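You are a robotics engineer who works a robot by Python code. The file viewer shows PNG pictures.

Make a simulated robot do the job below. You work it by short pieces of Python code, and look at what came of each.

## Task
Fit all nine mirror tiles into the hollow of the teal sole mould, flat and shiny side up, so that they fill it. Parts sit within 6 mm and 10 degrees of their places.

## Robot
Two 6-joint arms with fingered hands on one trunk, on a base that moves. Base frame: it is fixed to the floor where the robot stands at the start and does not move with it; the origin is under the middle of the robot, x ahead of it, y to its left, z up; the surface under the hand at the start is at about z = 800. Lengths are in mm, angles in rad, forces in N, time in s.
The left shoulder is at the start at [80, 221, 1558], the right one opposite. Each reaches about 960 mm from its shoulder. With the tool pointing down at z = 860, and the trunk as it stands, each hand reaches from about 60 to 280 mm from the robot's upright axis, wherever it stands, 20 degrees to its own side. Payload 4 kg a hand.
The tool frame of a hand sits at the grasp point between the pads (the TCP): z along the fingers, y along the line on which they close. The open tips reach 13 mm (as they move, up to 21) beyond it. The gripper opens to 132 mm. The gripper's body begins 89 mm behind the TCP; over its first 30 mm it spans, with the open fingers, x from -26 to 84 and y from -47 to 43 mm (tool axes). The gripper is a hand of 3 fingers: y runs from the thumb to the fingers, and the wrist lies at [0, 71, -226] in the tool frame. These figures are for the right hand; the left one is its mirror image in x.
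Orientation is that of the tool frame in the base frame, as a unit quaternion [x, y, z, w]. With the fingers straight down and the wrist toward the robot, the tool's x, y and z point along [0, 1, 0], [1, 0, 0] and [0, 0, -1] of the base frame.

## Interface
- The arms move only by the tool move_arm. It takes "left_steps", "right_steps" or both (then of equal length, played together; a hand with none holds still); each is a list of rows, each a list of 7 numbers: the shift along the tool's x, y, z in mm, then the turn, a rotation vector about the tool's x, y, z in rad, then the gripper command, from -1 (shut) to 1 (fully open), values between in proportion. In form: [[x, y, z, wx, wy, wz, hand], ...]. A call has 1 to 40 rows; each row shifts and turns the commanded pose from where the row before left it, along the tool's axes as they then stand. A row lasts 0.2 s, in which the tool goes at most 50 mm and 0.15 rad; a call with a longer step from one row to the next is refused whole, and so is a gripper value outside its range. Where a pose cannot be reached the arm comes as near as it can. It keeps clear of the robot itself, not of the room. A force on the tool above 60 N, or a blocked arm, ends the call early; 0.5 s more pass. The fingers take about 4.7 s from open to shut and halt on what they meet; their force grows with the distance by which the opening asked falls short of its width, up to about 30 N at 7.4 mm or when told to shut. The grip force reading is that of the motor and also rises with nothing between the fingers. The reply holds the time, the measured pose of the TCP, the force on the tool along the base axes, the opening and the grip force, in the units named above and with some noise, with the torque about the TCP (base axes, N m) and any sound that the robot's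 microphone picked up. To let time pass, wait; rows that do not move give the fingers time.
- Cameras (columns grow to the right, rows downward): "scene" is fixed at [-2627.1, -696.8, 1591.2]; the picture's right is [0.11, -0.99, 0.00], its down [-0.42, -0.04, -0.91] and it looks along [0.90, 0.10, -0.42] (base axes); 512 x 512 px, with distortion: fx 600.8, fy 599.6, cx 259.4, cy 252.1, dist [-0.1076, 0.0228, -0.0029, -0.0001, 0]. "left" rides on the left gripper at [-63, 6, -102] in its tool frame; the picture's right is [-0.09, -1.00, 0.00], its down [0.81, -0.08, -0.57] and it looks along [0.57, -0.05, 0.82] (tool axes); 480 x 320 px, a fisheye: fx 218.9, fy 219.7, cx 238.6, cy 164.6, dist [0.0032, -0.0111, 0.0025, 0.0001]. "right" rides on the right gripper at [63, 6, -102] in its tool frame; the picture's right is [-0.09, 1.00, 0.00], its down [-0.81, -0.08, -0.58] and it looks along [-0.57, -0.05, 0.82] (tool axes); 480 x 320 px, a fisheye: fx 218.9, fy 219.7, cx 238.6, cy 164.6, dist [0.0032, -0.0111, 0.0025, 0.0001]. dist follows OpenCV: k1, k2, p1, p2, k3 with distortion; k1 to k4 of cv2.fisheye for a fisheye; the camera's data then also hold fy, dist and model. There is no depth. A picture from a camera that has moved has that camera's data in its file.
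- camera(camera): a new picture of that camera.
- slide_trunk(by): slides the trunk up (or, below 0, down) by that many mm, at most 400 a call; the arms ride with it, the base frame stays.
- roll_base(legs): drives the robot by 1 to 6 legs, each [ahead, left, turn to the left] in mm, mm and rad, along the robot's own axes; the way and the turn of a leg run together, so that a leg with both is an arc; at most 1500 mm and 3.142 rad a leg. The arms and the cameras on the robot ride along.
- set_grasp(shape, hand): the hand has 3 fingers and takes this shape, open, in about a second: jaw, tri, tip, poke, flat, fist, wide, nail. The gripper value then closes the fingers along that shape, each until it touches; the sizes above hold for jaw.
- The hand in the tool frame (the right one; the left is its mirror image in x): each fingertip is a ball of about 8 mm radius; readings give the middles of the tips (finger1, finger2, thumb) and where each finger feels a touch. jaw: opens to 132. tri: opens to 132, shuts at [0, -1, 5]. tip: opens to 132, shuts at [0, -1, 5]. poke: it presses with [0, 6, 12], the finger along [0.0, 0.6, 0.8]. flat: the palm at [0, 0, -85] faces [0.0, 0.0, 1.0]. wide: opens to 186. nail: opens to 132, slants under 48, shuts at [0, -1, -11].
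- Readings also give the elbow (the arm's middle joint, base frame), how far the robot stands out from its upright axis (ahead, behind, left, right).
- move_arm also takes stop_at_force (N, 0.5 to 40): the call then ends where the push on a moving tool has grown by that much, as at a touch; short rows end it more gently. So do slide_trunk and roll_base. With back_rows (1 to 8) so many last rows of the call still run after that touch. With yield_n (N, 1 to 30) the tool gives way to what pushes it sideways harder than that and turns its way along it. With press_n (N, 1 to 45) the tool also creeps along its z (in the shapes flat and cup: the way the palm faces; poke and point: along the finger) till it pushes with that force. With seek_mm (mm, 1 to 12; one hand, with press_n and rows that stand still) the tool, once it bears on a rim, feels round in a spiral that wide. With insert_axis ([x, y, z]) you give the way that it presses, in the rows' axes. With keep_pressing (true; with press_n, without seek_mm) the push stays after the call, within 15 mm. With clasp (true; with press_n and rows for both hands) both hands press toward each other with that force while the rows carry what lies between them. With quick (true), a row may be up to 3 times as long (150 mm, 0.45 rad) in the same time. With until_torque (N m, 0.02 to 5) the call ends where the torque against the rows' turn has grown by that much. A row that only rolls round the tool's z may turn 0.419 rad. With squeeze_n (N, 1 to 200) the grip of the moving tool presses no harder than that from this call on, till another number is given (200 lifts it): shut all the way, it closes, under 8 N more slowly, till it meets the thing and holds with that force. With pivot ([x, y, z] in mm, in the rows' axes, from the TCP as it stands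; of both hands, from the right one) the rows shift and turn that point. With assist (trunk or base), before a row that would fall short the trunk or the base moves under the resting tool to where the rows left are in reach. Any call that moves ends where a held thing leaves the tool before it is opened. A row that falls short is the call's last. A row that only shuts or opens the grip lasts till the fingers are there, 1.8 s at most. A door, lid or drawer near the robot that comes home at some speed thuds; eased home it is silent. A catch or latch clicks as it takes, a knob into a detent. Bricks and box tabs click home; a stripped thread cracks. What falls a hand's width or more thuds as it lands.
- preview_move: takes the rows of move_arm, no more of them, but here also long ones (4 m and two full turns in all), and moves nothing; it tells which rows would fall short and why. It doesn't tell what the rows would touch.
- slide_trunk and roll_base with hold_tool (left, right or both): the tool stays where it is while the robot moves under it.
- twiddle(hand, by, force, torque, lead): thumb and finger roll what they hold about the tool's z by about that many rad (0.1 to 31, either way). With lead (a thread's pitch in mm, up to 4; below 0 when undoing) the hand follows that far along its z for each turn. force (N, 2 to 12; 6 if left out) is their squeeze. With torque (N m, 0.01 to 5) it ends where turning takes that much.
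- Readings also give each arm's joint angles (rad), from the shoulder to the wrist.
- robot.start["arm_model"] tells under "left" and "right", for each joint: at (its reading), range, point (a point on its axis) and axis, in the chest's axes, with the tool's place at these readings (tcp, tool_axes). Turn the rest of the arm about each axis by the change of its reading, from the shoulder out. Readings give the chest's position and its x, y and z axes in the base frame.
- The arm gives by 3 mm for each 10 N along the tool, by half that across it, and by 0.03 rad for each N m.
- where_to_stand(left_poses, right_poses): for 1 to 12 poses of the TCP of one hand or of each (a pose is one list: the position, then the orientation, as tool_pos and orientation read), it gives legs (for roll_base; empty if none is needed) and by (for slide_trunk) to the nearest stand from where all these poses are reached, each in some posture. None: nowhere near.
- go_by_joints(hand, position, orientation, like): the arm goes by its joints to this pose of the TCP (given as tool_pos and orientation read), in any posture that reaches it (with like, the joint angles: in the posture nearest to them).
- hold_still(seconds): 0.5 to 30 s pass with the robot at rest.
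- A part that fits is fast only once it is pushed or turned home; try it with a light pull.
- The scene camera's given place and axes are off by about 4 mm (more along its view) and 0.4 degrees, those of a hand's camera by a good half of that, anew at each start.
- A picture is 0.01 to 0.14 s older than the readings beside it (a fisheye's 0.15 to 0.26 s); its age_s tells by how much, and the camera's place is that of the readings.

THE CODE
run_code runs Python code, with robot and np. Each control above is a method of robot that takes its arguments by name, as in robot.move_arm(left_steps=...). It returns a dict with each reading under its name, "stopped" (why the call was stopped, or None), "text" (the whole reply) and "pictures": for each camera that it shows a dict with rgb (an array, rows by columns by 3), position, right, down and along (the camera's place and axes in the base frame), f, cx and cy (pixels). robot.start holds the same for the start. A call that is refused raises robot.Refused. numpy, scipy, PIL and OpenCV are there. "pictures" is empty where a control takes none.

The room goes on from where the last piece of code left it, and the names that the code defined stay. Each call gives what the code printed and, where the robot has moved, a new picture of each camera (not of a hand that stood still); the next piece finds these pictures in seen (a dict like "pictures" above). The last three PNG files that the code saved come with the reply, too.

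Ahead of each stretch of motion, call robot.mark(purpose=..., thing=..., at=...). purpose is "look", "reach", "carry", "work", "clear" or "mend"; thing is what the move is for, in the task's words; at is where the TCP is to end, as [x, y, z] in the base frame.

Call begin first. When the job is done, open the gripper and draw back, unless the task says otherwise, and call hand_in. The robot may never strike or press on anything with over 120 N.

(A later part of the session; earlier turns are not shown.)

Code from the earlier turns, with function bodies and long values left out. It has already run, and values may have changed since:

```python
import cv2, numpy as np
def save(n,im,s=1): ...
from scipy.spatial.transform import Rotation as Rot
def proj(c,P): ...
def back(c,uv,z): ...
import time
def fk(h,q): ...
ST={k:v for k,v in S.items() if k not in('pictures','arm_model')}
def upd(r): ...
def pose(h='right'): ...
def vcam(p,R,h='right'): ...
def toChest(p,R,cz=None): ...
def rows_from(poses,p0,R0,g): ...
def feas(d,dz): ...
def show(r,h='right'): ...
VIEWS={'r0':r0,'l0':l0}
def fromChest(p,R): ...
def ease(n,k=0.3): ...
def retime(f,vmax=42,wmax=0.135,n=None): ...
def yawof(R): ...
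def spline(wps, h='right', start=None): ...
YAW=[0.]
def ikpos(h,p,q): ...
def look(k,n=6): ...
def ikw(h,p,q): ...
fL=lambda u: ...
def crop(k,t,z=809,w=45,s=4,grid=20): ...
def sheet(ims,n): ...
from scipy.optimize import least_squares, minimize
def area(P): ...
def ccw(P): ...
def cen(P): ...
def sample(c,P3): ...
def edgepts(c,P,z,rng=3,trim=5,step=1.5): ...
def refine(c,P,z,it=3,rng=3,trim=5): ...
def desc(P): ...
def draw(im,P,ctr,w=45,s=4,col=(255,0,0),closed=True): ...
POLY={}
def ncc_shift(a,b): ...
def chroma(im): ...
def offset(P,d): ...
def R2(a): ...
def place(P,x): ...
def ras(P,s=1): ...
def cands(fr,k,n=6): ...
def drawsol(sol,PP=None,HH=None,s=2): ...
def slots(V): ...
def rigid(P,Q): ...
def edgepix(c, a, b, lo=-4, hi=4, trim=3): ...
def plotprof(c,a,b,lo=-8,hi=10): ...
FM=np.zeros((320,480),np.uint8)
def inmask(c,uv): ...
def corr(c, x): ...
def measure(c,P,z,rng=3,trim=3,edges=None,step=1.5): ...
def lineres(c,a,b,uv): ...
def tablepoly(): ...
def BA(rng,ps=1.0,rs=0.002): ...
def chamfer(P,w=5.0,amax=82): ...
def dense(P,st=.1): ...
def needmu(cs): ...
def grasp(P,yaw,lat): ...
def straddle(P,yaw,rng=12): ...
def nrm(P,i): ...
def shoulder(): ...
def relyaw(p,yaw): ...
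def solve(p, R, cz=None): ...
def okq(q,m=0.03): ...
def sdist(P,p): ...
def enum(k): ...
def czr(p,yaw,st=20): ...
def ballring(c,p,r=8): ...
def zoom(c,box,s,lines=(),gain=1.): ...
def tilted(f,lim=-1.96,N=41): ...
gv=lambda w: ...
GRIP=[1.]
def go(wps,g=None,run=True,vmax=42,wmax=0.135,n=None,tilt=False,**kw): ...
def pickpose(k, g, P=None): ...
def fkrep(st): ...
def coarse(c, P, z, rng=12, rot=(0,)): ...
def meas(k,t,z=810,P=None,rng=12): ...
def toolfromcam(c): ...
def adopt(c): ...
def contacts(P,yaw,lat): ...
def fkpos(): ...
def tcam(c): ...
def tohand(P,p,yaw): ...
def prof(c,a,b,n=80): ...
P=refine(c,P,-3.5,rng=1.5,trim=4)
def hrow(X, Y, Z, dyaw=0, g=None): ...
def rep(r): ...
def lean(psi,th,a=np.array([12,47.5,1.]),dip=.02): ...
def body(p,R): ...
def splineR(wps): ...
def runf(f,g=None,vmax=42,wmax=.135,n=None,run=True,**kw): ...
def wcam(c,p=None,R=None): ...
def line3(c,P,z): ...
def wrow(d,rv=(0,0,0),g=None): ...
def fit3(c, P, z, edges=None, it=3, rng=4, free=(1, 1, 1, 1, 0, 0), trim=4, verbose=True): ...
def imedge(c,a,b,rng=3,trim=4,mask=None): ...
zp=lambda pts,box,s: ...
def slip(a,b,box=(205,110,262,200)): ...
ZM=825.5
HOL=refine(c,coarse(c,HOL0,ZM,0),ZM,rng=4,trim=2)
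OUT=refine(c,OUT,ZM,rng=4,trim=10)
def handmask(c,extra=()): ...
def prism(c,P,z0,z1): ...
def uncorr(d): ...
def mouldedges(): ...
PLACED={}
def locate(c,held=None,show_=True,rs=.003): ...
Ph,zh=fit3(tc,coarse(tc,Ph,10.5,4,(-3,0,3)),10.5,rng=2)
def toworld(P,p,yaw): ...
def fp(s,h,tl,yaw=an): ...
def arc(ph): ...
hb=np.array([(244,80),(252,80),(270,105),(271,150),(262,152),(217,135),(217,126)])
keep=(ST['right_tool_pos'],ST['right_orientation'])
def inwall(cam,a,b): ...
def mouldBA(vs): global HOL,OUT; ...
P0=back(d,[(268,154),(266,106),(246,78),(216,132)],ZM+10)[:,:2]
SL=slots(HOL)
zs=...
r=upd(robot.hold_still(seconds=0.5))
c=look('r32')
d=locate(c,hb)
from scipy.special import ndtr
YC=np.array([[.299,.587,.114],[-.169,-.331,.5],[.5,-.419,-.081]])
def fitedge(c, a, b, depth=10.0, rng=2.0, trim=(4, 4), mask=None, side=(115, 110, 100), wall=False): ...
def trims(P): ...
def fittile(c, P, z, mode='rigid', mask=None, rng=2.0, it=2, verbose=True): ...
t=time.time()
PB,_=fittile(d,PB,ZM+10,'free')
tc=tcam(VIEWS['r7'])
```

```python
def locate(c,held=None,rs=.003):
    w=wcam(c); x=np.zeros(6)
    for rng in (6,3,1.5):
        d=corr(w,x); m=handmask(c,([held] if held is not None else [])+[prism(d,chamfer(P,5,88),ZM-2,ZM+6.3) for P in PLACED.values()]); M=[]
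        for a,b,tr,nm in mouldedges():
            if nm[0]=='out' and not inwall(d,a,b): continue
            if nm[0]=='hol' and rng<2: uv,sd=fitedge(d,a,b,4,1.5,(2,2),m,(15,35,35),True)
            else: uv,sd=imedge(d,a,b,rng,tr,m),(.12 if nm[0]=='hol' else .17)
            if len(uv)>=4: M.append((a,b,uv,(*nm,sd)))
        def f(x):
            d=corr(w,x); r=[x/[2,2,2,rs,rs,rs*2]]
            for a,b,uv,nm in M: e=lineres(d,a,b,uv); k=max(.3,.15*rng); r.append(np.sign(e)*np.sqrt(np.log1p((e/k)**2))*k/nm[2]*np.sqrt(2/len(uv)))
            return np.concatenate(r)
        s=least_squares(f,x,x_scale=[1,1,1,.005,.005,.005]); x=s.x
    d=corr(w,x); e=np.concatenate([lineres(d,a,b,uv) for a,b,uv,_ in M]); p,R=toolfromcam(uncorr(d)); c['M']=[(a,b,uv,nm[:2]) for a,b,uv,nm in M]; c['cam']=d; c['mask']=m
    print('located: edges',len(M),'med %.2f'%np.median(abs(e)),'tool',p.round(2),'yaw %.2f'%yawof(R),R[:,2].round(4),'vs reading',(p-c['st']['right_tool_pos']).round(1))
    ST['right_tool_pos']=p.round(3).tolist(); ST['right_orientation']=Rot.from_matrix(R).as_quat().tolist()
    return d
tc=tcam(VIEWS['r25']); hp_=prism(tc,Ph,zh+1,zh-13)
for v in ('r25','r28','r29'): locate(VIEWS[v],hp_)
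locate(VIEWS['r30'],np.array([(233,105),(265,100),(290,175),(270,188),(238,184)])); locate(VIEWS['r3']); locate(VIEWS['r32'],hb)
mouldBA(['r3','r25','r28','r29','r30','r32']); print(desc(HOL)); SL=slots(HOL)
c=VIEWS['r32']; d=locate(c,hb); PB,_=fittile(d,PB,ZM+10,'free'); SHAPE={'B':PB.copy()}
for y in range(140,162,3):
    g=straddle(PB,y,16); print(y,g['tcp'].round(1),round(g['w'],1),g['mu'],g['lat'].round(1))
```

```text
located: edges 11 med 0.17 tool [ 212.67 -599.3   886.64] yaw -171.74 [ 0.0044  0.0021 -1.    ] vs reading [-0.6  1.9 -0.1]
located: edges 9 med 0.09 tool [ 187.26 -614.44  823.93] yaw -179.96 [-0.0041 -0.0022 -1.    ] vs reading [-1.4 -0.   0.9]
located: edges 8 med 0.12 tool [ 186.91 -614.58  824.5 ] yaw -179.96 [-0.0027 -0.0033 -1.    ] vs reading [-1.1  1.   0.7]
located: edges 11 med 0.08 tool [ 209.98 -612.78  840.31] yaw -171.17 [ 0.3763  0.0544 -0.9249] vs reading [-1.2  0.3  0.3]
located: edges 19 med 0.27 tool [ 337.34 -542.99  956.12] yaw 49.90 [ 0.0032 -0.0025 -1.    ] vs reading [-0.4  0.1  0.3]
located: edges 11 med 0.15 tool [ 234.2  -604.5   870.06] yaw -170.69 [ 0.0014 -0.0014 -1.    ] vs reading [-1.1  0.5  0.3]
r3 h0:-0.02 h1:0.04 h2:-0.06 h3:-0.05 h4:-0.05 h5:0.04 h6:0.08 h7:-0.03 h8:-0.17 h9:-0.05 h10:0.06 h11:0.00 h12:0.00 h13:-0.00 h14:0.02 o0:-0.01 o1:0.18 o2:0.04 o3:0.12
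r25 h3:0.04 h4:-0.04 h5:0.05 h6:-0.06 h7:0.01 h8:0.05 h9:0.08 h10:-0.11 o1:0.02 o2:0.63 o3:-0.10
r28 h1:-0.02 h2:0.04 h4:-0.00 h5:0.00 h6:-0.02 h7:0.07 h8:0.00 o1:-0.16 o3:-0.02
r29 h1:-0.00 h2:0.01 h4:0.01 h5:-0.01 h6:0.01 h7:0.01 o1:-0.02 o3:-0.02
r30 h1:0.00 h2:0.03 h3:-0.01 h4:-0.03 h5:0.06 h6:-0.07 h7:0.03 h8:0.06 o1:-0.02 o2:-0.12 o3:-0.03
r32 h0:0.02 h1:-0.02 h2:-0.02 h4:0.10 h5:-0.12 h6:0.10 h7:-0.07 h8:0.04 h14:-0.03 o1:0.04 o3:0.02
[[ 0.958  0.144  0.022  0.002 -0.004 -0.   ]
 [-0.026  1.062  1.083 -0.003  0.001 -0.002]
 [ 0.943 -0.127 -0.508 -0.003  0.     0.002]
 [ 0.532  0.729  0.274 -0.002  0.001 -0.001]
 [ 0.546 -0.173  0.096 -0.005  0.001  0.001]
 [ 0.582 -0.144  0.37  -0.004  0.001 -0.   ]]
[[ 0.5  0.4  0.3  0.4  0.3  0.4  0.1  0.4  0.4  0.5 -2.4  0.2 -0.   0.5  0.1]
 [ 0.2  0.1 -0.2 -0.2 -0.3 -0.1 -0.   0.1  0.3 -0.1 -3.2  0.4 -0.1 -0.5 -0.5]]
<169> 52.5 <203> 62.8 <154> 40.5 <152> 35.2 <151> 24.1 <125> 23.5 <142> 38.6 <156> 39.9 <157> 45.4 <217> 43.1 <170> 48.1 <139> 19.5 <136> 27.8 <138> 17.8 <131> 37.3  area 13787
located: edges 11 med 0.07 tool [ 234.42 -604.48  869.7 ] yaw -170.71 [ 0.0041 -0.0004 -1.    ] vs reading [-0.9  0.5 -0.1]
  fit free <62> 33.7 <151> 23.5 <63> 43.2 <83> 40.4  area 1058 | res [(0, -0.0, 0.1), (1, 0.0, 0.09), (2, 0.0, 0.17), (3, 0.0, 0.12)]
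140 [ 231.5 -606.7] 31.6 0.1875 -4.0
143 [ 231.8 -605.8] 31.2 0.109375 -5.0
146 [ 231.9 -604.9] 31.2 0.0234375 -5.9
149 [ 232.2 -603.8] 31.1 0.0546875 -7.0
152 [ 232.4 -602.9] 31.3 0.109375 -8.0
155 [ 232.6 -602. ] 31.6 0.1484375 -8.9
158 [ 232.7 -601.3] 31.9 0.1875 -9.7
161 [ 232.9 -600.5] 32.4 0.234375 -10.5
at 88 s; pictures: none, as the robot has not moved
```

```python
def runrows(RR,check=True,**kw):
    if check:
        pv=robot.preview_move(right_steps=RR)['text']
        if not pv.startswith('every'): raise RuntimeError(pv)
    r=upd(robot.move_arm(right_steps=RR,**kw)); GRIP[0]=RR[-1][6]; rep(r)
    if r['stopped'] and 'as much as was asked' not in r['stopped']: raise RuntimeError(r['stopped'])
    return r
def mv(wps,g=None,vmax=40,wmax=.135,n=None,tilt=False,settle=2,**kw):
    g=GRIP[0] if g is None else g; f=spline(wps); f=tilted(f) if tilt else f
    RR=rows_from(retime(f,vmax,wmax,n),*pose(),g); RR+=[[0.]*6+[RR[-1][6]]]*settle
    r=runrows(RR,**kw); YAW[0]=wps[-1][1]; return r
def touch(pre=(),n=12,st=.8,f=2.5):
    r=runrows(list(pre)+[hrow(0,0,-st)]*n,stop_at_force=f)
    if not r['stopped']: raise RuntimeError('no touch')
    return r
def shut(): return runrows([hrow(0,0,0)]*3+[hrow(0,0,0,g=-1.)]*3,check=False,press_n=4,squeeze_n=5)
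g=straddle(PB,147,16)
robot.mark(purpose='mend',thing='green mirror tile for the toe',at=[*map(float,g['tcp']),823])
mv([((*g['tcp'],846),147-360),((*g['tcp'],836),147-360)],gv(42),vmax=16)
c=look('r33'); p,R=pose(); tc=tcam(c); Ph=tohand(PB,p,yawof(R)); d=locate(c,prism(tc,offset(Ph,2),0,-10)); print(g['tcp']-pose()[0][:2])
e=g['tcp']-pose()[0][:2]; h=pose()[0][2]-(ZM-2.3)
touch([wrow([*e,-2]),hrow(0,0,-(h-5)/2),hrow(0,0,-(h-5)/2)]); shut()
c=look('r34'); tc=tcam(c); d=locate(c,prism(tc,offset(Ph,2),13,2)); p,R=pose()
Ph,zh=fittile(tc,tohand(PB,p,yawof(R)),ZM+10-p[2],'rigid',handmask(c),3); print(zh); fittile(tc,Ph,zh,'z',handmask(c))
save('a.png',zoom(c,(140,90,340,220),6,[(line3(tc,Ph,zh),(255,0,0))],1.5))
```

```text
t 90.2 stopped: None | pos [ 233.7 -605.3  838.6] yaw 147.1 z [-0.003  0.005 -1.   ] F [0.4, -0.1, -0.5] open 41.8 grip 0.2 chest [90.1, -51.1, 1508.5]
  tips [[12.4, 29.1, -9.7], [-12.4, 29.8, -10.0], [0.5, -29.7, -12.4]] touch None fk [ 233.5 -604.1 -668.5] []
located: edges 17 med 0.13 tool [ 232.93 -604.02  837.73] yaw 147.06 [-0.0012  0.012  -0.9999] vs reading [-0.8  1.3 -0.9]
[-0.85888347 -0.48543712]
t 92.5 stopped: stopped in row 9 (right hand): the force on the tool changed by as much as was asked; the commanded pose now lies on the row's line, as far along as the tool got | pos [ 233.9 -607.5  821.9] yaw 147.1 z [-0.003  0.005 -1.   ] F [0.1, 0.0, 0.0] open 41.9 grip 0.1 chest [90.1, -51.0, 1508.5]
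  tips [[11.8, 29.1, -10.8], [-11.6, 29.3, -10.7], [0.5, -29.7, -12.4]] touch [[13.4, 24.5, -2.2], None, None] fk [ 233.3 -607.  -683.5] []
t 94.7 stopped: None | pos [ 233.  -606.5  819.6] yaw 147.1 z [-0.003  0.005 -1.   ] F [-0.9, 2.0, 3.1] open 27.8 grip 5.1 chest [89.6, -51.4, 1508.8]
  tips [[11.5, 22.1, -10.6], [-12.5, 22.2, -10.5], [0.0, -20.3, -12.4]] touch [[9.9, 17.8, -7.0], [-7.5, 20.2, -7.6], [0.5, -13.4, -12.5]] fk [ 233.4 -607.2 -684.5] []
located: edges 12 med 0.09 tool [ 232.58 -605.44  820.63] yaw 147.09 [-0.0035  0.0101 -0.9999] vs reading [-0.4  1.1  1. ]
  fit rigid [ 0.24  0.05  0.83  0.   -0.   -0.  ] | res [(0, 0.0, 0.09), (1, 0.06, 0.08), (2, 0.08, 0.09), (3, 0.74, 0.17)]
14.866635251378801
  fit z [ 0.14  0.39 -0.19  1.02 -0.   -0.  ] | res [(0, -0.03, 0.09), (1, 0.03, 0.08), (2, -0.01, 0.09), (3, 0.05, 0.19)]
at 95 s; pictures: scene, right, a.png
```

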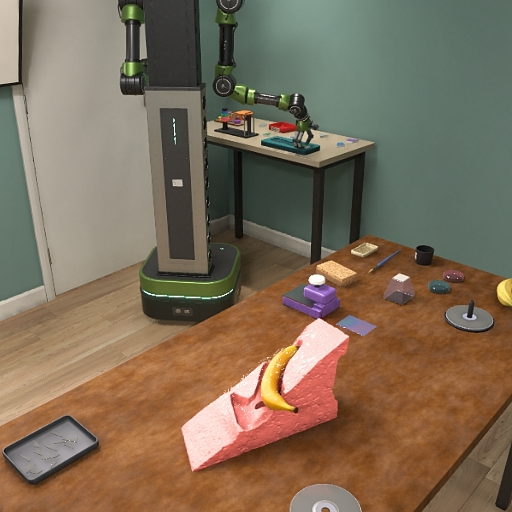

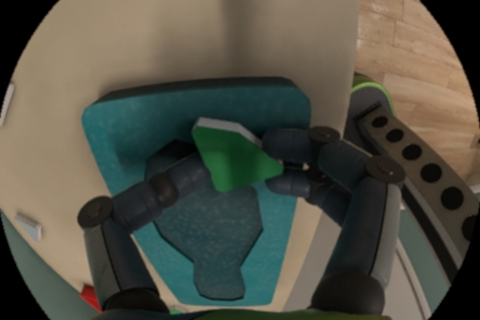

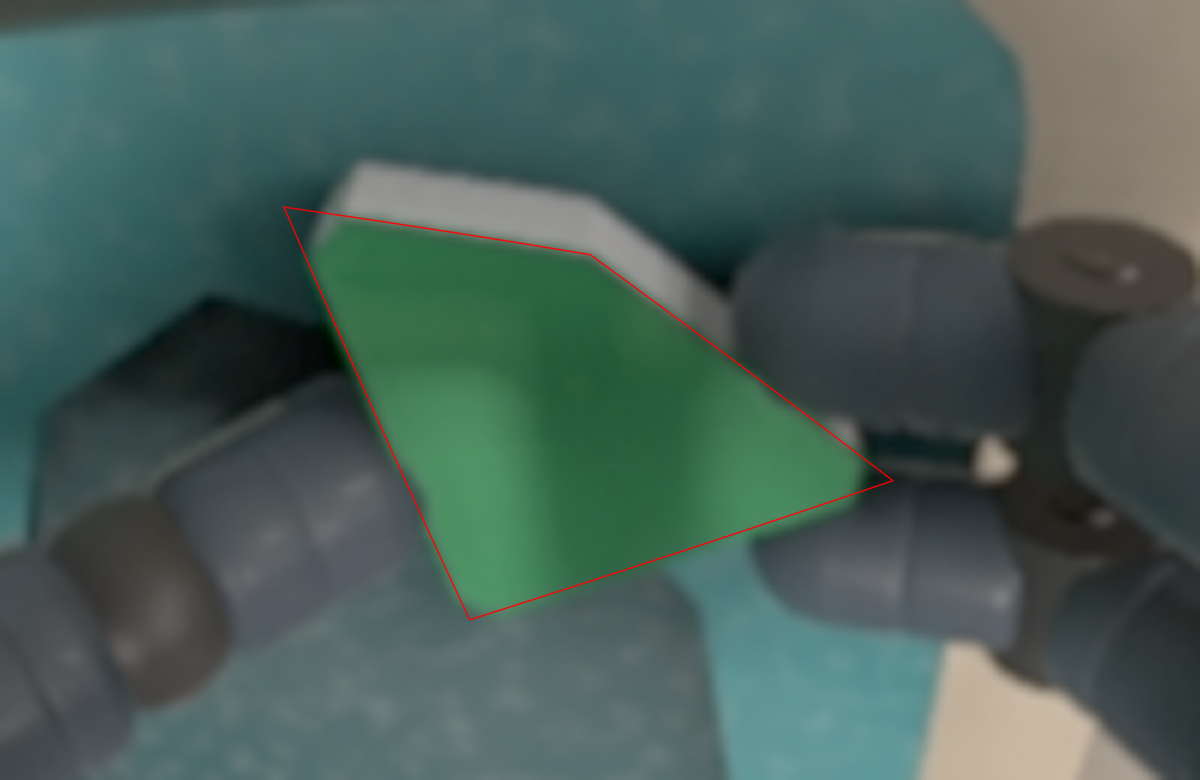

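```python
def hedge(i): return HOL[i%15],HOL[(i+1)%15]
def tedge(k,i): P=PLACED[k]; return P[(i+1)%len(P)],P[i]
def target(k,shape,refs):
    th,t=rigid(shape,SL[k]); P=shape@R2(th).T+t; c0=cen(P); n=len(P); tr=trims(P)
    mk=lambda x:(P-c0)@R2(x[2]/25).T+c0+x[:2]
    def f(x):
        Q=mk(x); o=[]
        for i,(a,b),gap in refs:
            u=(b-a)/np.linalg.norm(b-a); A,B=Q[i],Q[(i+1)%n]; v=(B-A)/np.linalg.norm(B-A)
            o+=[np.cross(u,A+v*(tr[i]-2)-a)-gap,np.cross(u,B-v*(tr[(i+1)%n]-2)-a)-gap]
        return np.r_[o,x*.01]
    s=least_squares(f,np.zeros(3)); print('target shift',s.x.round(2),'res',s.fun[:-3].round(2)); return mk(s.x)
def handfor(Ph,Q): th,t=rigid(Ph,Q); return t,np.degrees(th)
def near(y,ref): return y+360*round((ref-y)/360)
def heldworld(Ph,zh):
    p,R=pose(); return (p+np.c_[Ph[:,1],Ph[:,0],-np.broadcast_to(zh,len(Ph))]@R.T)
def gaps(Q,k=None):
    D=dense(chamfer(Q,5,88),1); o={}
    for i in range(15):
        a,b=hedge(i); u=(b-a)/np.linalg.norm(b-a); s=(D-a)@u; ok=(s>0)&(s<np.linalg.norm(b-a))&(abs(np.cross(u,D-a))<15)
        if ok.any():
            v=np.cross(u,D[ok]-a).min()
            if v<6: o[f'h{i}']=round(float(v),1)
    for j,P in PLACED.items():
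        if j!=k:
            C_=chamfer(P,5,88); v=min(sdist(C_,p) for p in D)
            if v<8: o[j]=round(v,1)
    return o
Ph,zh=fittile(tc,Ph,15.3,'rigid',handmask(c))
TG=target('B',Ph,[(0,hedge(3),1.0),(1,hedge(4),1.0)]); tp,ty=handfor(Ph,TG); ty=near(ty,YAW[0]); print(tp,ty,gaps(TG))
robot.mark(purpose='carry',thing='green mirror tile for the toe',at=[*map(float,tp),822])
p=pose()[0]; mv([(p+[0,0,5],YAW[0]),((*tp,826.5),ty),((*tp,824),ty)],vmax=8)
def check(name,refit=True):
    global Ph,zh
    c=look(name); tc=tcam(c); d=locate(c,prism(tc,chamfer(offset(Ph,.7),5,88),zh,zh-10))
    if refit: Ph,zh=fittile(tc,Ph,zh,'rigid',handmask(c))
    Wd=heldworld(Ph,zh-8); th,t=rigid(Wd[:,:2],TG); e=cen(TG)-cen(Wd[:,:2]); print('  to target',e.round(2),'turn %.2f'%np.degrees(th),'bottom over rim %.1f'%(Wd[:,2].mean()-2-ZM),gaps(Wd[:,:2]))
    save('a.png',zoom(c,(120,70,360,250),5,[(line3(tc,Ph,zh),(255,0,0)),(line3(d,HOL,ZM),(255,255,0))]+[(line3(d,chamfer(P,5,88),ZM+6),(255,255,255)) for P in PLACED.values()],1.5))
    return c,tc,d,e,np.degrees(th)
c,tc,d,e,th=check('r35'); fittile(tc,Ph,zh,'6',handmask(c))
```

```text
fit rigid [ 0.08  0.16 -0.06  0.   -0.   -0.  ] | res [(0, -0.01, 0.09), (1, 0.06, 0.08), (2, 0.05, 0.09), (3, 0.43, 0.18)]
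target shift [0.62 0.21 0.34] res [-0.03  0.03  0.04 -0.04]
[ 255.8754699  -601.85393777] -224.53985985206387 {'h3': 1.0, 'h4': 1.0, 'h5': 4.9}
t 96.4 stopped: None | pos [ 257.8 -604.8  820.3] yaw 135.2 z [ 0.001 -0.008 -1.   ] F [-0.5, 0.4, -0.8] open 26.4 grip 3.4 chest [90.9, -51.4, 1507.6]
  tips [[11.5, 22.1, -10.6], [-12.5, 22.2, -10.5], [0.2, -20.6, -11.8]] touch [[6.8, 18.7, -10.6], [-5.6, 20.3, -11.1], [0.5, -13.3, -11.6]] fk [ 257.8 -603.8 -683.3] []
located: edges 15 med 0.11 tool [ 256.68 -602.91  823.07] yaw 135.32 [ 0.0023 -0.0065 -1.    ] vs reading [-1.1  1.9  2.8]
  fit rigid [-0.04  0.35 -0.12  0.    0.   -0.  ] | res [(0, -0.02, 0.08), (1, 0.11, 0.08), (2, 0.04, 0.09), (3, 0.65, 0.13)]
  to target [-0.56  1.28] turn 0.41 bottom over rim 2.9 {'h3': 1.5, 'h4': 0.7, 'h5': 3.6}
  fit 6 [ 0.03  0.04  0.37  0.13  0.52 -0.52] | res [(0, -0.0, 0.08), (1, 0.0, 0.08), (2, -0.0, 0.09), (3, 0.0, 0.13)]
at 96 s; pictures: scene, right, a.png
```

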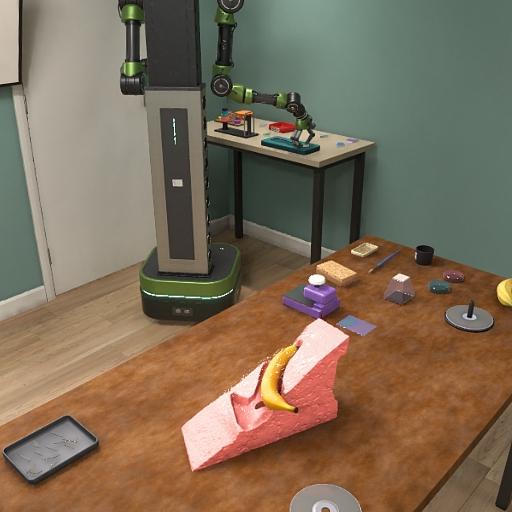

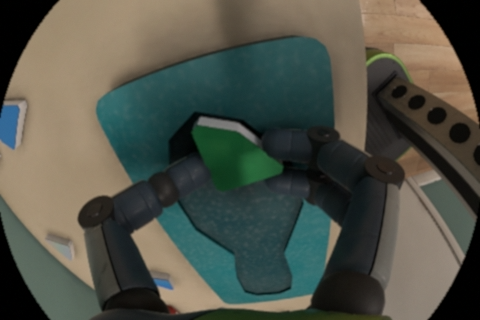

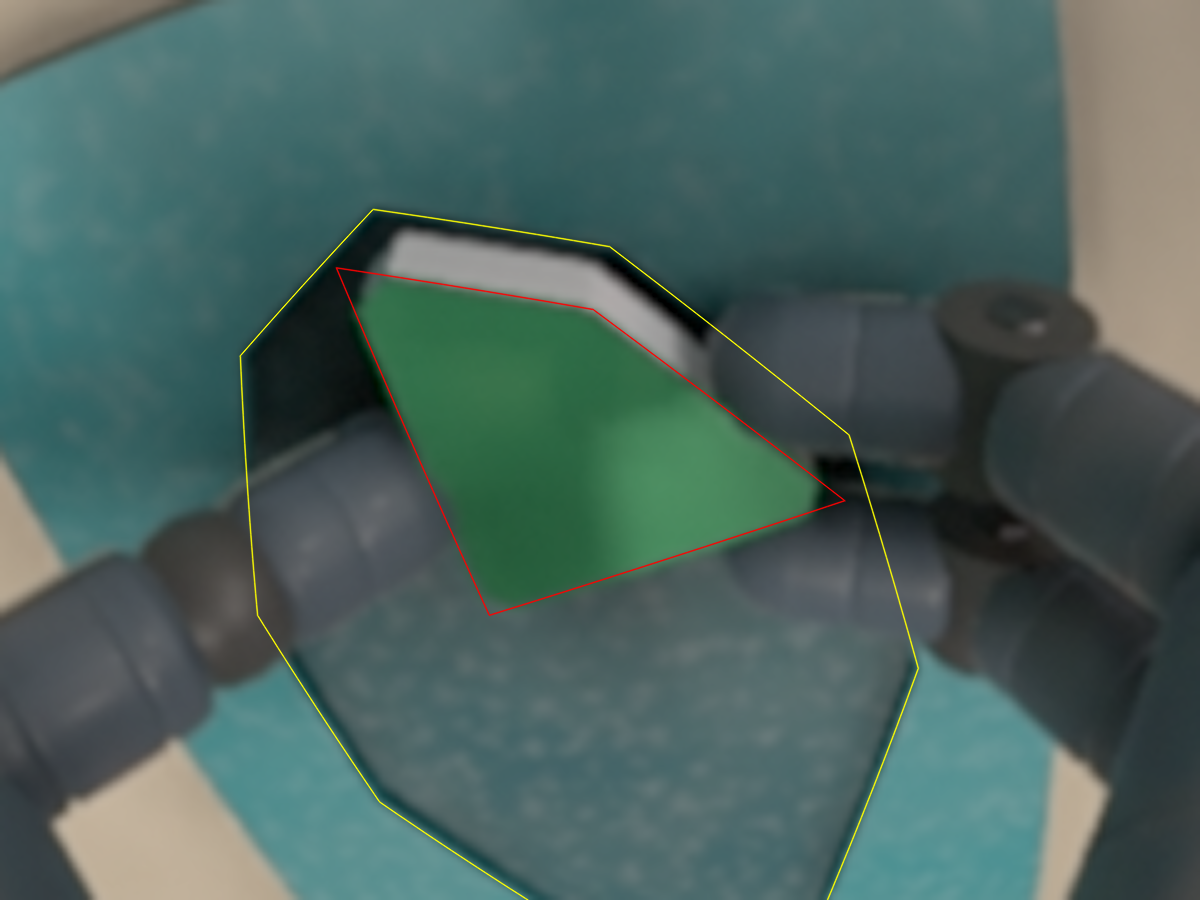

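```python
touch([wrow([-.4,.7,-.6],[0,0,.005])],st=.6,f=1.8)
c,tc,d,e,th=check('r36')
gp=gaps(heldworld(Ph,zh-8)[:,:2])
if min(gp.values())>.3:
    runrows([hrow(0,0,0,g=gv(37))]*3)
    c=look('r37'); tc=tcam(c); d=locate(c,prism(tc,offset(Ph,1),zh,zh-15)); Q,z=fittile(d,TG,ZM+6,'rigid',handmask(c),3); print(gaps(Q),cen(Q)-cen(TG)); fittile(d,Q,ZM+6,'6',handmask(c))
    save('a.png',zoom(c,(120,70,360,250),5,[(line3(d,Q,z),(255,0,0)),(line3(d,HOL,ZM),(255,255,0))],1.5))
```

```text
t 98.0 stopped: stopped in row 5 (right hand): the force on the tool changed by as much as was asked; the commanded pose now lies on the row's line, as far along as the tool got | pos [ 256.9 -604.2  820. ] yaw 135.2 z [-0.002 -0.01  -1.   ] F [0.7, -0.4, 1.6] open 26.7 grip 3.1 chest [90.9, -51.2, 1507.6]
  tips [[11.5, 22.1, -10.6], [-12.5, 22.2, -10.5], [0.2, -20.6, -11.8]] touch [[8.7, 18.6, -8.7], [-4.9, 21.5, -10.2], [0.7, -14.2, -11.8]] fk [ 256.4 -602.1 -685.4] []
located: edges 13 med 0.09 tool [ 255.72 -602.51  820.61] yaw 135.24 [-0.0006 -0.0041 -1.    ] vs reading [-1.2  1.7  0.6]
  fit rigid [-0.49 -0.22  0.12  0.    0.   -0.  ] | res [(0, 0.01, 0.09), (1, 0.04, 0.08), (2, 0.03, 0.08), (3, 0.3, 0.13)]
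  to target [-0.13  1.08] turn 0.22 bottom over rim 0.4 {'h3': 1.1, 'h4': 0.5, 'h5': 3.8}
t 99.7 stopped: None | pos [ 256.4 -602.4  821.1] yaw 135.2 z [-0.002 -0.01  -1.   ] F [1.2, 0.8, 1.0] open 36.0 grip 0.2 chest [91.0, -51.2, 1507.6]
  tips [[11.9, 28.4, -10.9], [-12.5, 26.3, -10.8], [-0.1, -25.9, -10.7]] touch [[8.4, 22.6, -2.3], None, None] fk [ 256.6 -603.1 -683.9] []
located: edges 14 med 0.13 tool [ 256.   -601.79  820.99] yaw 135.24 [ 0.0009 -0.0041 -1.    ] vs reading [-0.4  0.6 -0.1]
  fit rigid [0.88 0.5  1.22 0.   0.   0.  ] | res [(0, -0.28, 0.11), (1, 0.14, 0.09), (2, 0.02, 0.1), (3, 0.54, 0.14)]
{'h3': 0.9, 'h4': 2.1, 'h5': 5.3} [0.8810957  0.49704365]
  fit 6 [-0.43 -0.4   0.25  1.07 -0.9   0.7 ] | res [(0, -0.01, 0.11), (1, 0.0, 0.09), (2, -0.0, 0.1), (3, 0.0, 0.13)]
at 100 s; pictures: scene, right, a.png
```

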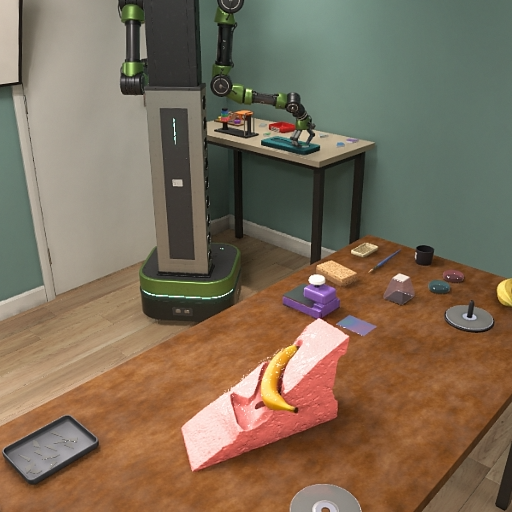

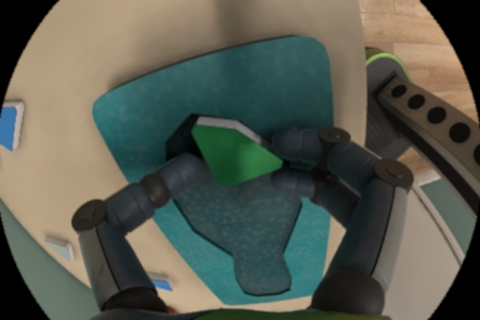

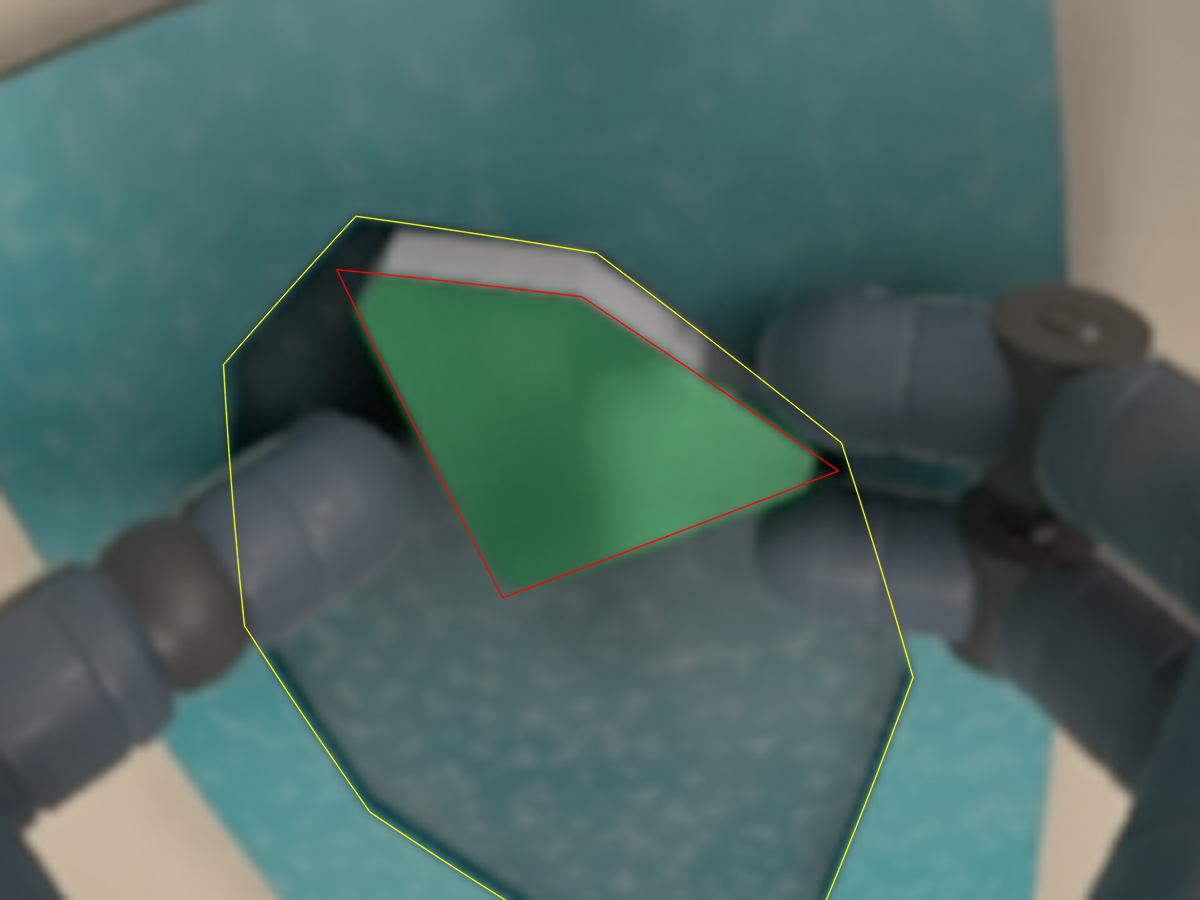

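```python
print('creep',slip(VIEWS['r24'],VIEWS['r25'],(215,150,262,205)),slip(VIEWS['r25'],VIEWS['r26'],(215,150,262,205)),slip(VIEWS['r26'],VIEWS['r27'],(215,150,262,205)))
PLACED['B']=Q; IN={k:offset(SL[k],-.45) for k in SL}; ZT=802.4
def bestgrasp(P,y0,span=10):
    gs=[straddle(P,y,16) for y in np.arange(y0-span,y0+span+.1,2.)]; print([(round(g['yaw']),round(g['mu'],2)) for g in gs]); g=min(gs,key=lambda g:g['mu']); print({k:np.round(g[k],2) for k in ('yaw','tcp','w','mu','lat')}); return g
GE=bestgrasp(IN['E'],-124); pk,yk=pickpose('E',GE); print(pk,yk,czr([*pk,799],yk,10),czr([*pk,835],yk,10))
robot.mark(purpose='clear',thing='green mirror tile',at=[265,-598,875])
p=pose()[0]; mv([(p+[0,0,18],YAW[0]),((265,-598,875),YAW[0]+10)],gv(44),vmax=25)
def survey(name,keys=None):
    c=look(name); d=locate(c); m=handmask(c)
    for k in keys or PLACED:
        PLACED[k],_=fittile(d,PLACED[k],ZM+6,'rigid',m,2.5); fittile(d,PLACED[k],ZM+6,'6',m,1,1)
    for k in PLACED: print(k,gaps(PLACED[k],k))
    return c,d
c,d=survey('r38')
def top(d,ctr,w=55,s=9):
    im=crop(d,ctr,ZM+6,w,s,10); im=(255*(im/255.)**.75).astype(np.uint8); k=6/(d['position'][2]-ZM)
    draw(im,HOL+(d['position'][:2]-HOL)*k,ctr,w,s,(255,255,0))
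    for P in PLACED.values(): draw(im,chamfer(P,5,88),ctr,w,s)
    return im
save('a.png',top(d,(265,-605)))
```

```text
creep None [6.66 7.26] [1.16 1.27]
[(-134, 0.12), (-132, 0.09), (-130, 0.06), (-128, 0.02), (-126, 0.02), (-124, 0.05), (-122, 0.09), (-120, 0.12), (-118, 0.15), (-116, 0.16), (-114, 0.12)]
{'yaw': np.float64(-126.0), 'tcp': array([ 268.83, -617.67]), 'w': np.float64(35.17), 'mu': np.float64(0.02), 'lat': np.float64(-7.9)}
[ 477.96074465 -558.87068254] -55.510313298438845 (1495, 1545) (1525, 1575)
t 100.9 stopped: None | pos [ 266.4 -596.8  875.7] yaw 145.7 z [ 0.    -0.004 -1.   ] F [-1.3, 0.1, 0.0] open 44.2 grip 0.1 chest [90.9, -51.5, 1507.6]
  tips [[12.4, 29.7, -11.2], [-12.9, 29.8, -11.1], [-0.1, -31.3, -10.9]] touch None fk [ 266.8 -596.5 -629.6] []
located: edges 15 med 0.13 tool [ 264.91 -596.76  873.7 ] yaw 144.79 [-0.0019  0.0025 -1.    ] vs reading [-1.5  0.  -2. ]
  fit rigid [-0.41  0.17 -0.08  0.    0.    0.  ] | res [(0, 0.19, 0.14), (1, 0.05, 0.09), (2, 0.1, 0.13), (3, 0.08, 0.09)]
  fit 6 [-0.26 -0.34  0.29  1.06 -0.92  0.35] | res [(0, 0.02, 0.14), (1, 0.0, 0.09), (2, 0.0, 0.13), (3, 0.0, 0.09)]
B {'h3': 0.5, 'h4': 1.8, 'h5': 5.4}
at 101 s; pictures: scene, right, a.png
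```

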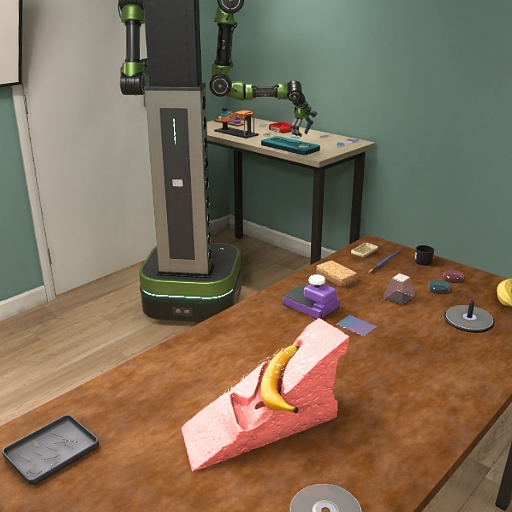

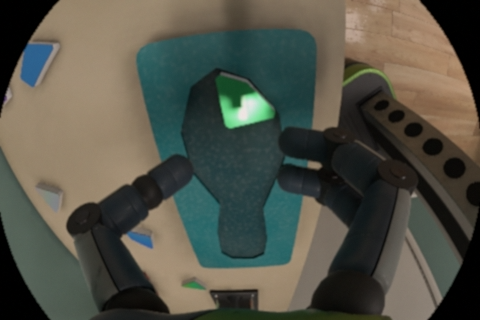

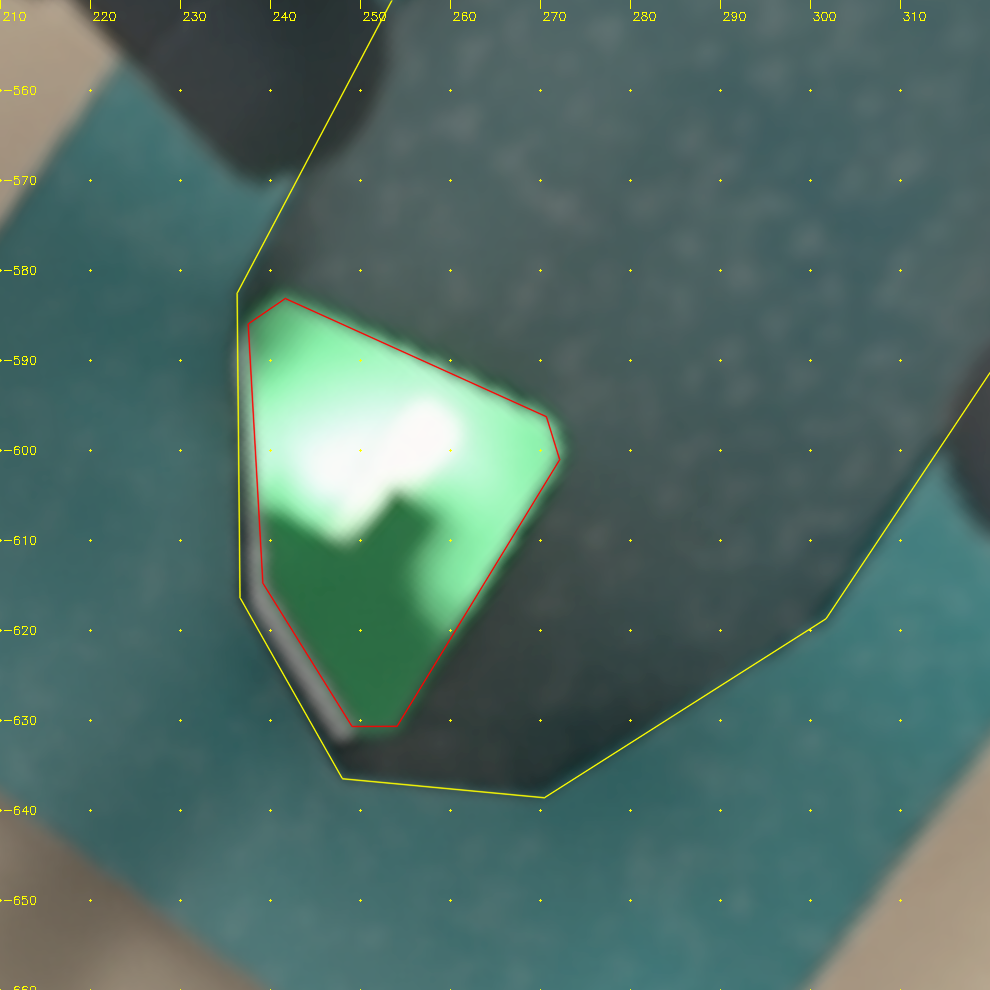

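```python
robot.mark(purpose='reach',thing='small blue mirror tile',at=[*map(float,pk),800])
mv([((400,-572,868),-110),((*pk,835),near(yk,-56))],gv(45),tilt=True)
def sight(name,k,rng=8):
    c=look(name); w=wcam(c); m=handmask(c)
    P=coarse(w,POLY[k],ZT+10,rng,(-3,0,3)); P,_=fittile(w,P,ZT+10,'rigid',m,2.5); P,_=fittile(w,P,ZT+10,'free',m,2); print('  slot    ',desc(SL[k])); POLY[k]=P
    save('a.png',draw(crop(w,tuple(cen(P)),ZT+10,45,10,10),chamfer(P,5,88),cen(P),45,10)); return c,w,P
c,w,P=sight('r39','E'); g=bestgrasp(P,YAW[0],6)
```

```text
tilt max 0.20 ends 0.0 0.18
Traceback (most recent call last):
  File "code67", line 3, in <module>
    mv([((400,-572,868),-110),((*pk,835),near(yk,-56))],gv(45),tilt=True)
    ~~^^^^^^^^^^^^^^^^^^^^^^^^^^^^^^^^^^^^^^^^^^^^^^^^^^^^^^^^^^^^^^^^^^^
  File "code63", line 12, in mv
    r=runrows(RR,**kw); YAW[0]=wps[-1][1]; return r
  File "code63", line 5, in runrows
    if not pv.startswith('every'): raise RuntimeError(pv)
                                   ^^^^^^^^^^^^^^^^^^^^^^
RuntimeError: right hand would fall short: row 23 (row 23: joint 5 at its end (1 is at the shoulder); short by 1.0 mm and 0.07 rad; the last pose is in reach with the trunk moved by 50.0 mm; with assist the robot looks for a place from which the rows are in reach)
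right fingertips at the last pose, as now bent (base frame): [[505.0, -575.0, 848.0], [485.0, -589.0, 848.0], [460.0, -532.0, 848.0]]
at 101 s; pictures: scene
```

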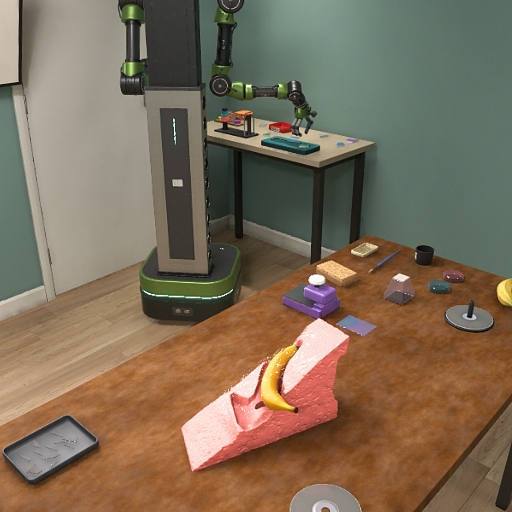

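```python
def trunk(by,**kw):
    r=upd(robot.slide_trunk(by=float(by),**kw)); rep(r)
    if r['stopped']: raise RuntimeError(r['stopped'])
    return r
trunk(28)
mv([((400,-572,875),-110),((*pk,830),near(yk,-56))],gv(45),tilt=True)
def sight(name,k,rng=8):
    c=look(name); w=wcam(c); m=handmask(c)
    P=coarse(w,POLY[k],ZT+10,rng,(-3,0,3)); P,_=fittile(w,P,ZT+10,'rigid',m,2.5); P,_=fittile(w,P,ZT+10,'free',m,2); print('  slot    ',desc(SL[k])); POLY[k]=P
    save('a.png',draw(crop(w,tuple(cen(P)),ZT+10,45,10,10),chamfer(P,5,88),cen(P),45,10)); return c,w,P
c,w,P=sight('r39','E'); g=bestgrasp(P,YAW[0],6)
```

```text
t 101.8 stopped: None | pos [ 267.3 -598.4  902.7] yaw 145.8 z [ 0.003 -0.001 -1.   ] F [-0.1, 0.9, -0.2] open 44.2 grip 0.1 chest [90.0, -51.6, 1535.8]
  tips [[12.4, 29.7, -11.2], [-12.9, 29.8, -11.1], [-0.1, -31.3, -10.9]] touch None fk [ 267.  -596.9 -630.4] []
tilt max 0.06 ends 0.0 0.0
t 107.1 stopped: None | pos [ 476.2 -559.3  828.8] yaw -55.7 z [-0.001 -0.004 -1.   ] F [-0.1, 0.2, 0.1] open 44.2 grip 0.1 chest [91.5, -52.0, 1534.7]
  tips [[12.4, 29.7, -11.2], [-12.9, 29.8, -11.1], [-0.1, -31.3, -10.9]] touch None fk [ 476.1 -557.  -703.8] []
  fit rigid [ 0.1   0.3  -0.17  0.   -0.   -0.  ] | res [(0, 0.27, 0.1), (1, 0.06, 0.09), (2, 0.45, 0.09), (3, 0.15, 0.11)]
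  fit free <62> 22.3 <141> 37.5 <62> 34.8 <94> 42.4  area 998 | res [(0, 0.0, 0.1), (1, 0.0, 0.09), (2, 0.0, 0.09), (3, 0.0, 0.11)]
  slot     <60> 23.5 <142> 38.6 <61> 35.4 <96> 43.5  area 1044
[(-62, 0.06), (-60, 0.03), (-58, 0.02), (-56, 0.05), (-54, 0.09), (-52, 0.12), (-50, 0.15)]
{'yaw': np.float64(-57.51), 'tcp': array([ 481.9 , -555.48]), 'w': np.float64(35.46), 'mu': np.float64(0.02), 'lat': np.float64(-7.2)}
at 107 s; pictures: scene, right, left, a.png
```

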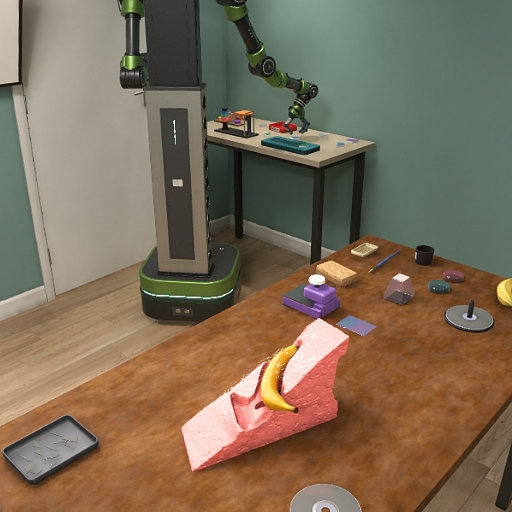

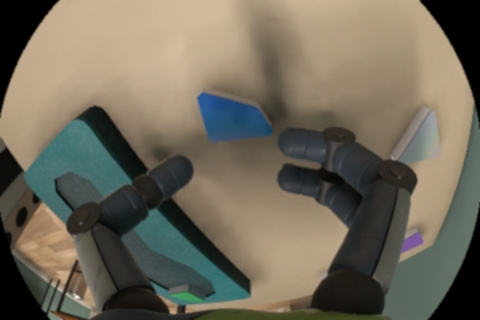

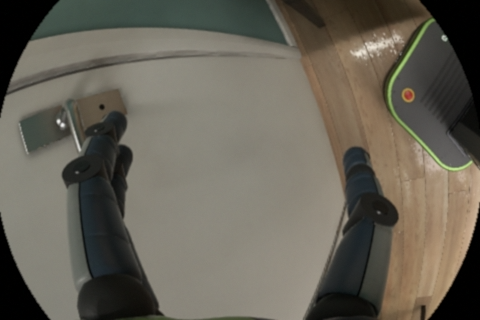

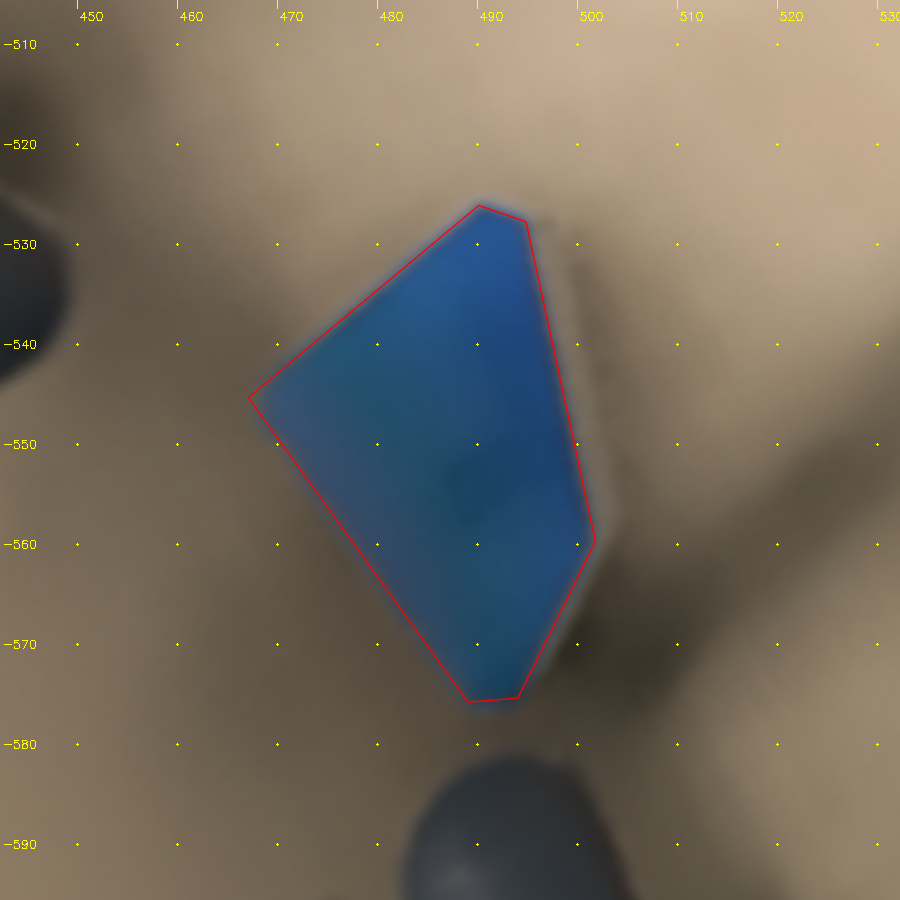

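```python
def grab_tile(name,k,g,zs=ZT):
    global Ph,zh
    y=near(g['yaw'],YAW[0]); p=pose()[0]
    mv([((*g['tcp'],min(p[2]-3,zs+14)),y),((*g['tcp'],zs+9.5),y)],vmax=12)
    c=look(name+'a',4); tc=tcam(c); p,R=pose(); m=handmask(c)
    Ph,zh=fittile(tc,coarse(tc,tohand(POLY[k],p,yawof(R)),zs+10-p[2],4),zs+10-p[2],'rigid',m,2); g2=straddle(Ph,0,16); X,Y=g2['tcp']; print('  left to go',g2['tcp'].round(1))
    if np.hypot(X,Y)>5: raise RuntimeError('large error')
    h=p[2]-(zs-2.6)-3.5
    touch([hrow(X*.7,Y*.7,-h*.15),hrow(X*.3,Y*.3,-h*.45),hrow(0,0,-h*.4)]); shut()
    c=look(name+'b'); tc=tcam(c); m=handmask(c)
    Ph,zh=fittile(tc,coarse(tc,Ph-[X,Y],13.5,4,(-6,-3,0,3,6)),13.5,'rigid',m,2.5); fittile(tc,Ph,zh,'free',m,1.5)
    save('a.png',zoom(c,(140,80,340,230),6,[(line3(tc,Ph,zh),(255,0,0))],1.5)); return c
def testlift(name,c1):
    runrows([hrow(0,0,4),hrow(0,0,7),hrow(0,0,0),hrow(0,0,0)],check=False); c2=look(name); tc=tcam(c2); fittile(tc,Ph,zh,'6',handmask(c2),2.5)
    save('a.png',np.hstack([zoom(c,(160,80,320,230),5,[(line3(tc,Ph,zh),(255,0,0))],1.5) for c in (c1,c2)])); return c2
g=straddle(P,-60,16); print(g,np.linalg.norm(g['balls'][2]-P[3]))
c1=grab_tile('r40','E',g); c2=testlift('r41',c1)
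```

```text
{'tcp': array([ 482.29951591, -554.90347078]), 'w': np.float64(35.43103608996557), 'dif': np.float64(0.044554891882906844), 'mu': 0.03125, 'balls': [array([ 505.05091088, -570.91004281]), array([ 484.76363899, -582.57145714]), array([ 469.19175689, -532.20016618])], 'yaw': -60, 'lat': np.float64(-6.500000000000034)} 13.254536973635842
t 108.2 stopped: None | pos [ 483.8 -553.1  813.3] yaw -59.7 z [-0.001 -0.002 -1.   ] F [0.3, -0.5, 0.4] open 44.2 grip 0.1 chest [91.7, -52.0, 1534.7]
  tips [[12.4, 29.7, -11.2], [-12.9, 29.8, -11.1], [-0.1, -31.3, -10.9]] touch None fk [ 483.4 -553.2 -719.3] []
  fit rigid [ 0.1   0.42 -0.01  0.   -0.   -0.  ] | res [(0, 0.07, 0.09), (1, 0.05, 0.09), (2, 0.14, 0.11), (3, 0.15, 0.11)]
  left to go [-1.6 -0.9]
t 110.8 stopped: stopped in row 11 (right hand): the force on the tool changed by as much as was asked; the commanded pose now lies on the row's line, as far along as the tool got | pos [ 482.6 -554.   797.8] yaw -59.7 z [-0.002 -0.001 -1.   ] F [-0.3, -0.1, 0.7] open 44.9 grip 0.0 chest [91.9, -52.3, 1534.7]
  tips [[12.4, 29.7, -11.2], [-12.9, 29.8, -11.1], [0.6, -32.0, -11.9]] touch [None, None, [0.9, -32.4, -0.7]] fk [ 481.1 -551.9 -733.4] []
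t 114.3 stopped: None | pos [ 481.8 -552.7  797.2] yaw -59.7 z [ 0.  0. -1.] F [0.9, 0.2, 5.1] open 25.1 grip 4.7 chest [91.0, -50.4, 1535.0]
  tips [[12.0, 24.3, -10.8], [-12.0, 6.5, -11.4], [0.1, -24.6, -13.1]] touch [[7.5, 19.1, -10.3], [-4.0, 5.8, -11.3], [1.4, -21.5, -6.8]] fk [ 481.3 -552.  -735.6] []
  fit rigid [ 0.32  0.08  1.13  0.   -0.   -0.  ] | res [(1, 0.73, 0.09), (2, 0.1, 0.09), (3, 0.22, 0.09)]
  fit free <62> 22.7 <143> 37.6 <63> 35.9 <92> 43.8  area 1042 | res [(1, 0.0, 0.09), (2, 0.0, 0.09), (3, 0.0, 0.09)]
t 115.2 stopped: None | pos [ 480.8 -551.2  806.6] yaw -59.7 z [-0.001 -0.002 -1.   ] F [1.1, -0.1, 0.3] open 24.3 grip 4.3 chest [91.2, -50.8, 1534.9]
  tips [[12.0, 24.3, -10.8], [-12.0, 6.5, -11.4], [-0.6, -25.3, -11.8]] touch [[7.7, 18.9, -9.6], [-3.8, 7.3, -10.5], [1.6, -17.8, -11.3]] fk [ 480.9 -550.8 -725.9] []
  fit 6 [-0.72  0.4  -1.44 -0.27 -0.79 -1.22] | res [(1, -0.0, 0.09), (2, -0.0, 0.09), (3, 0.0, 0.09)]
at 115 s; pictures: scene, right, a.png
```

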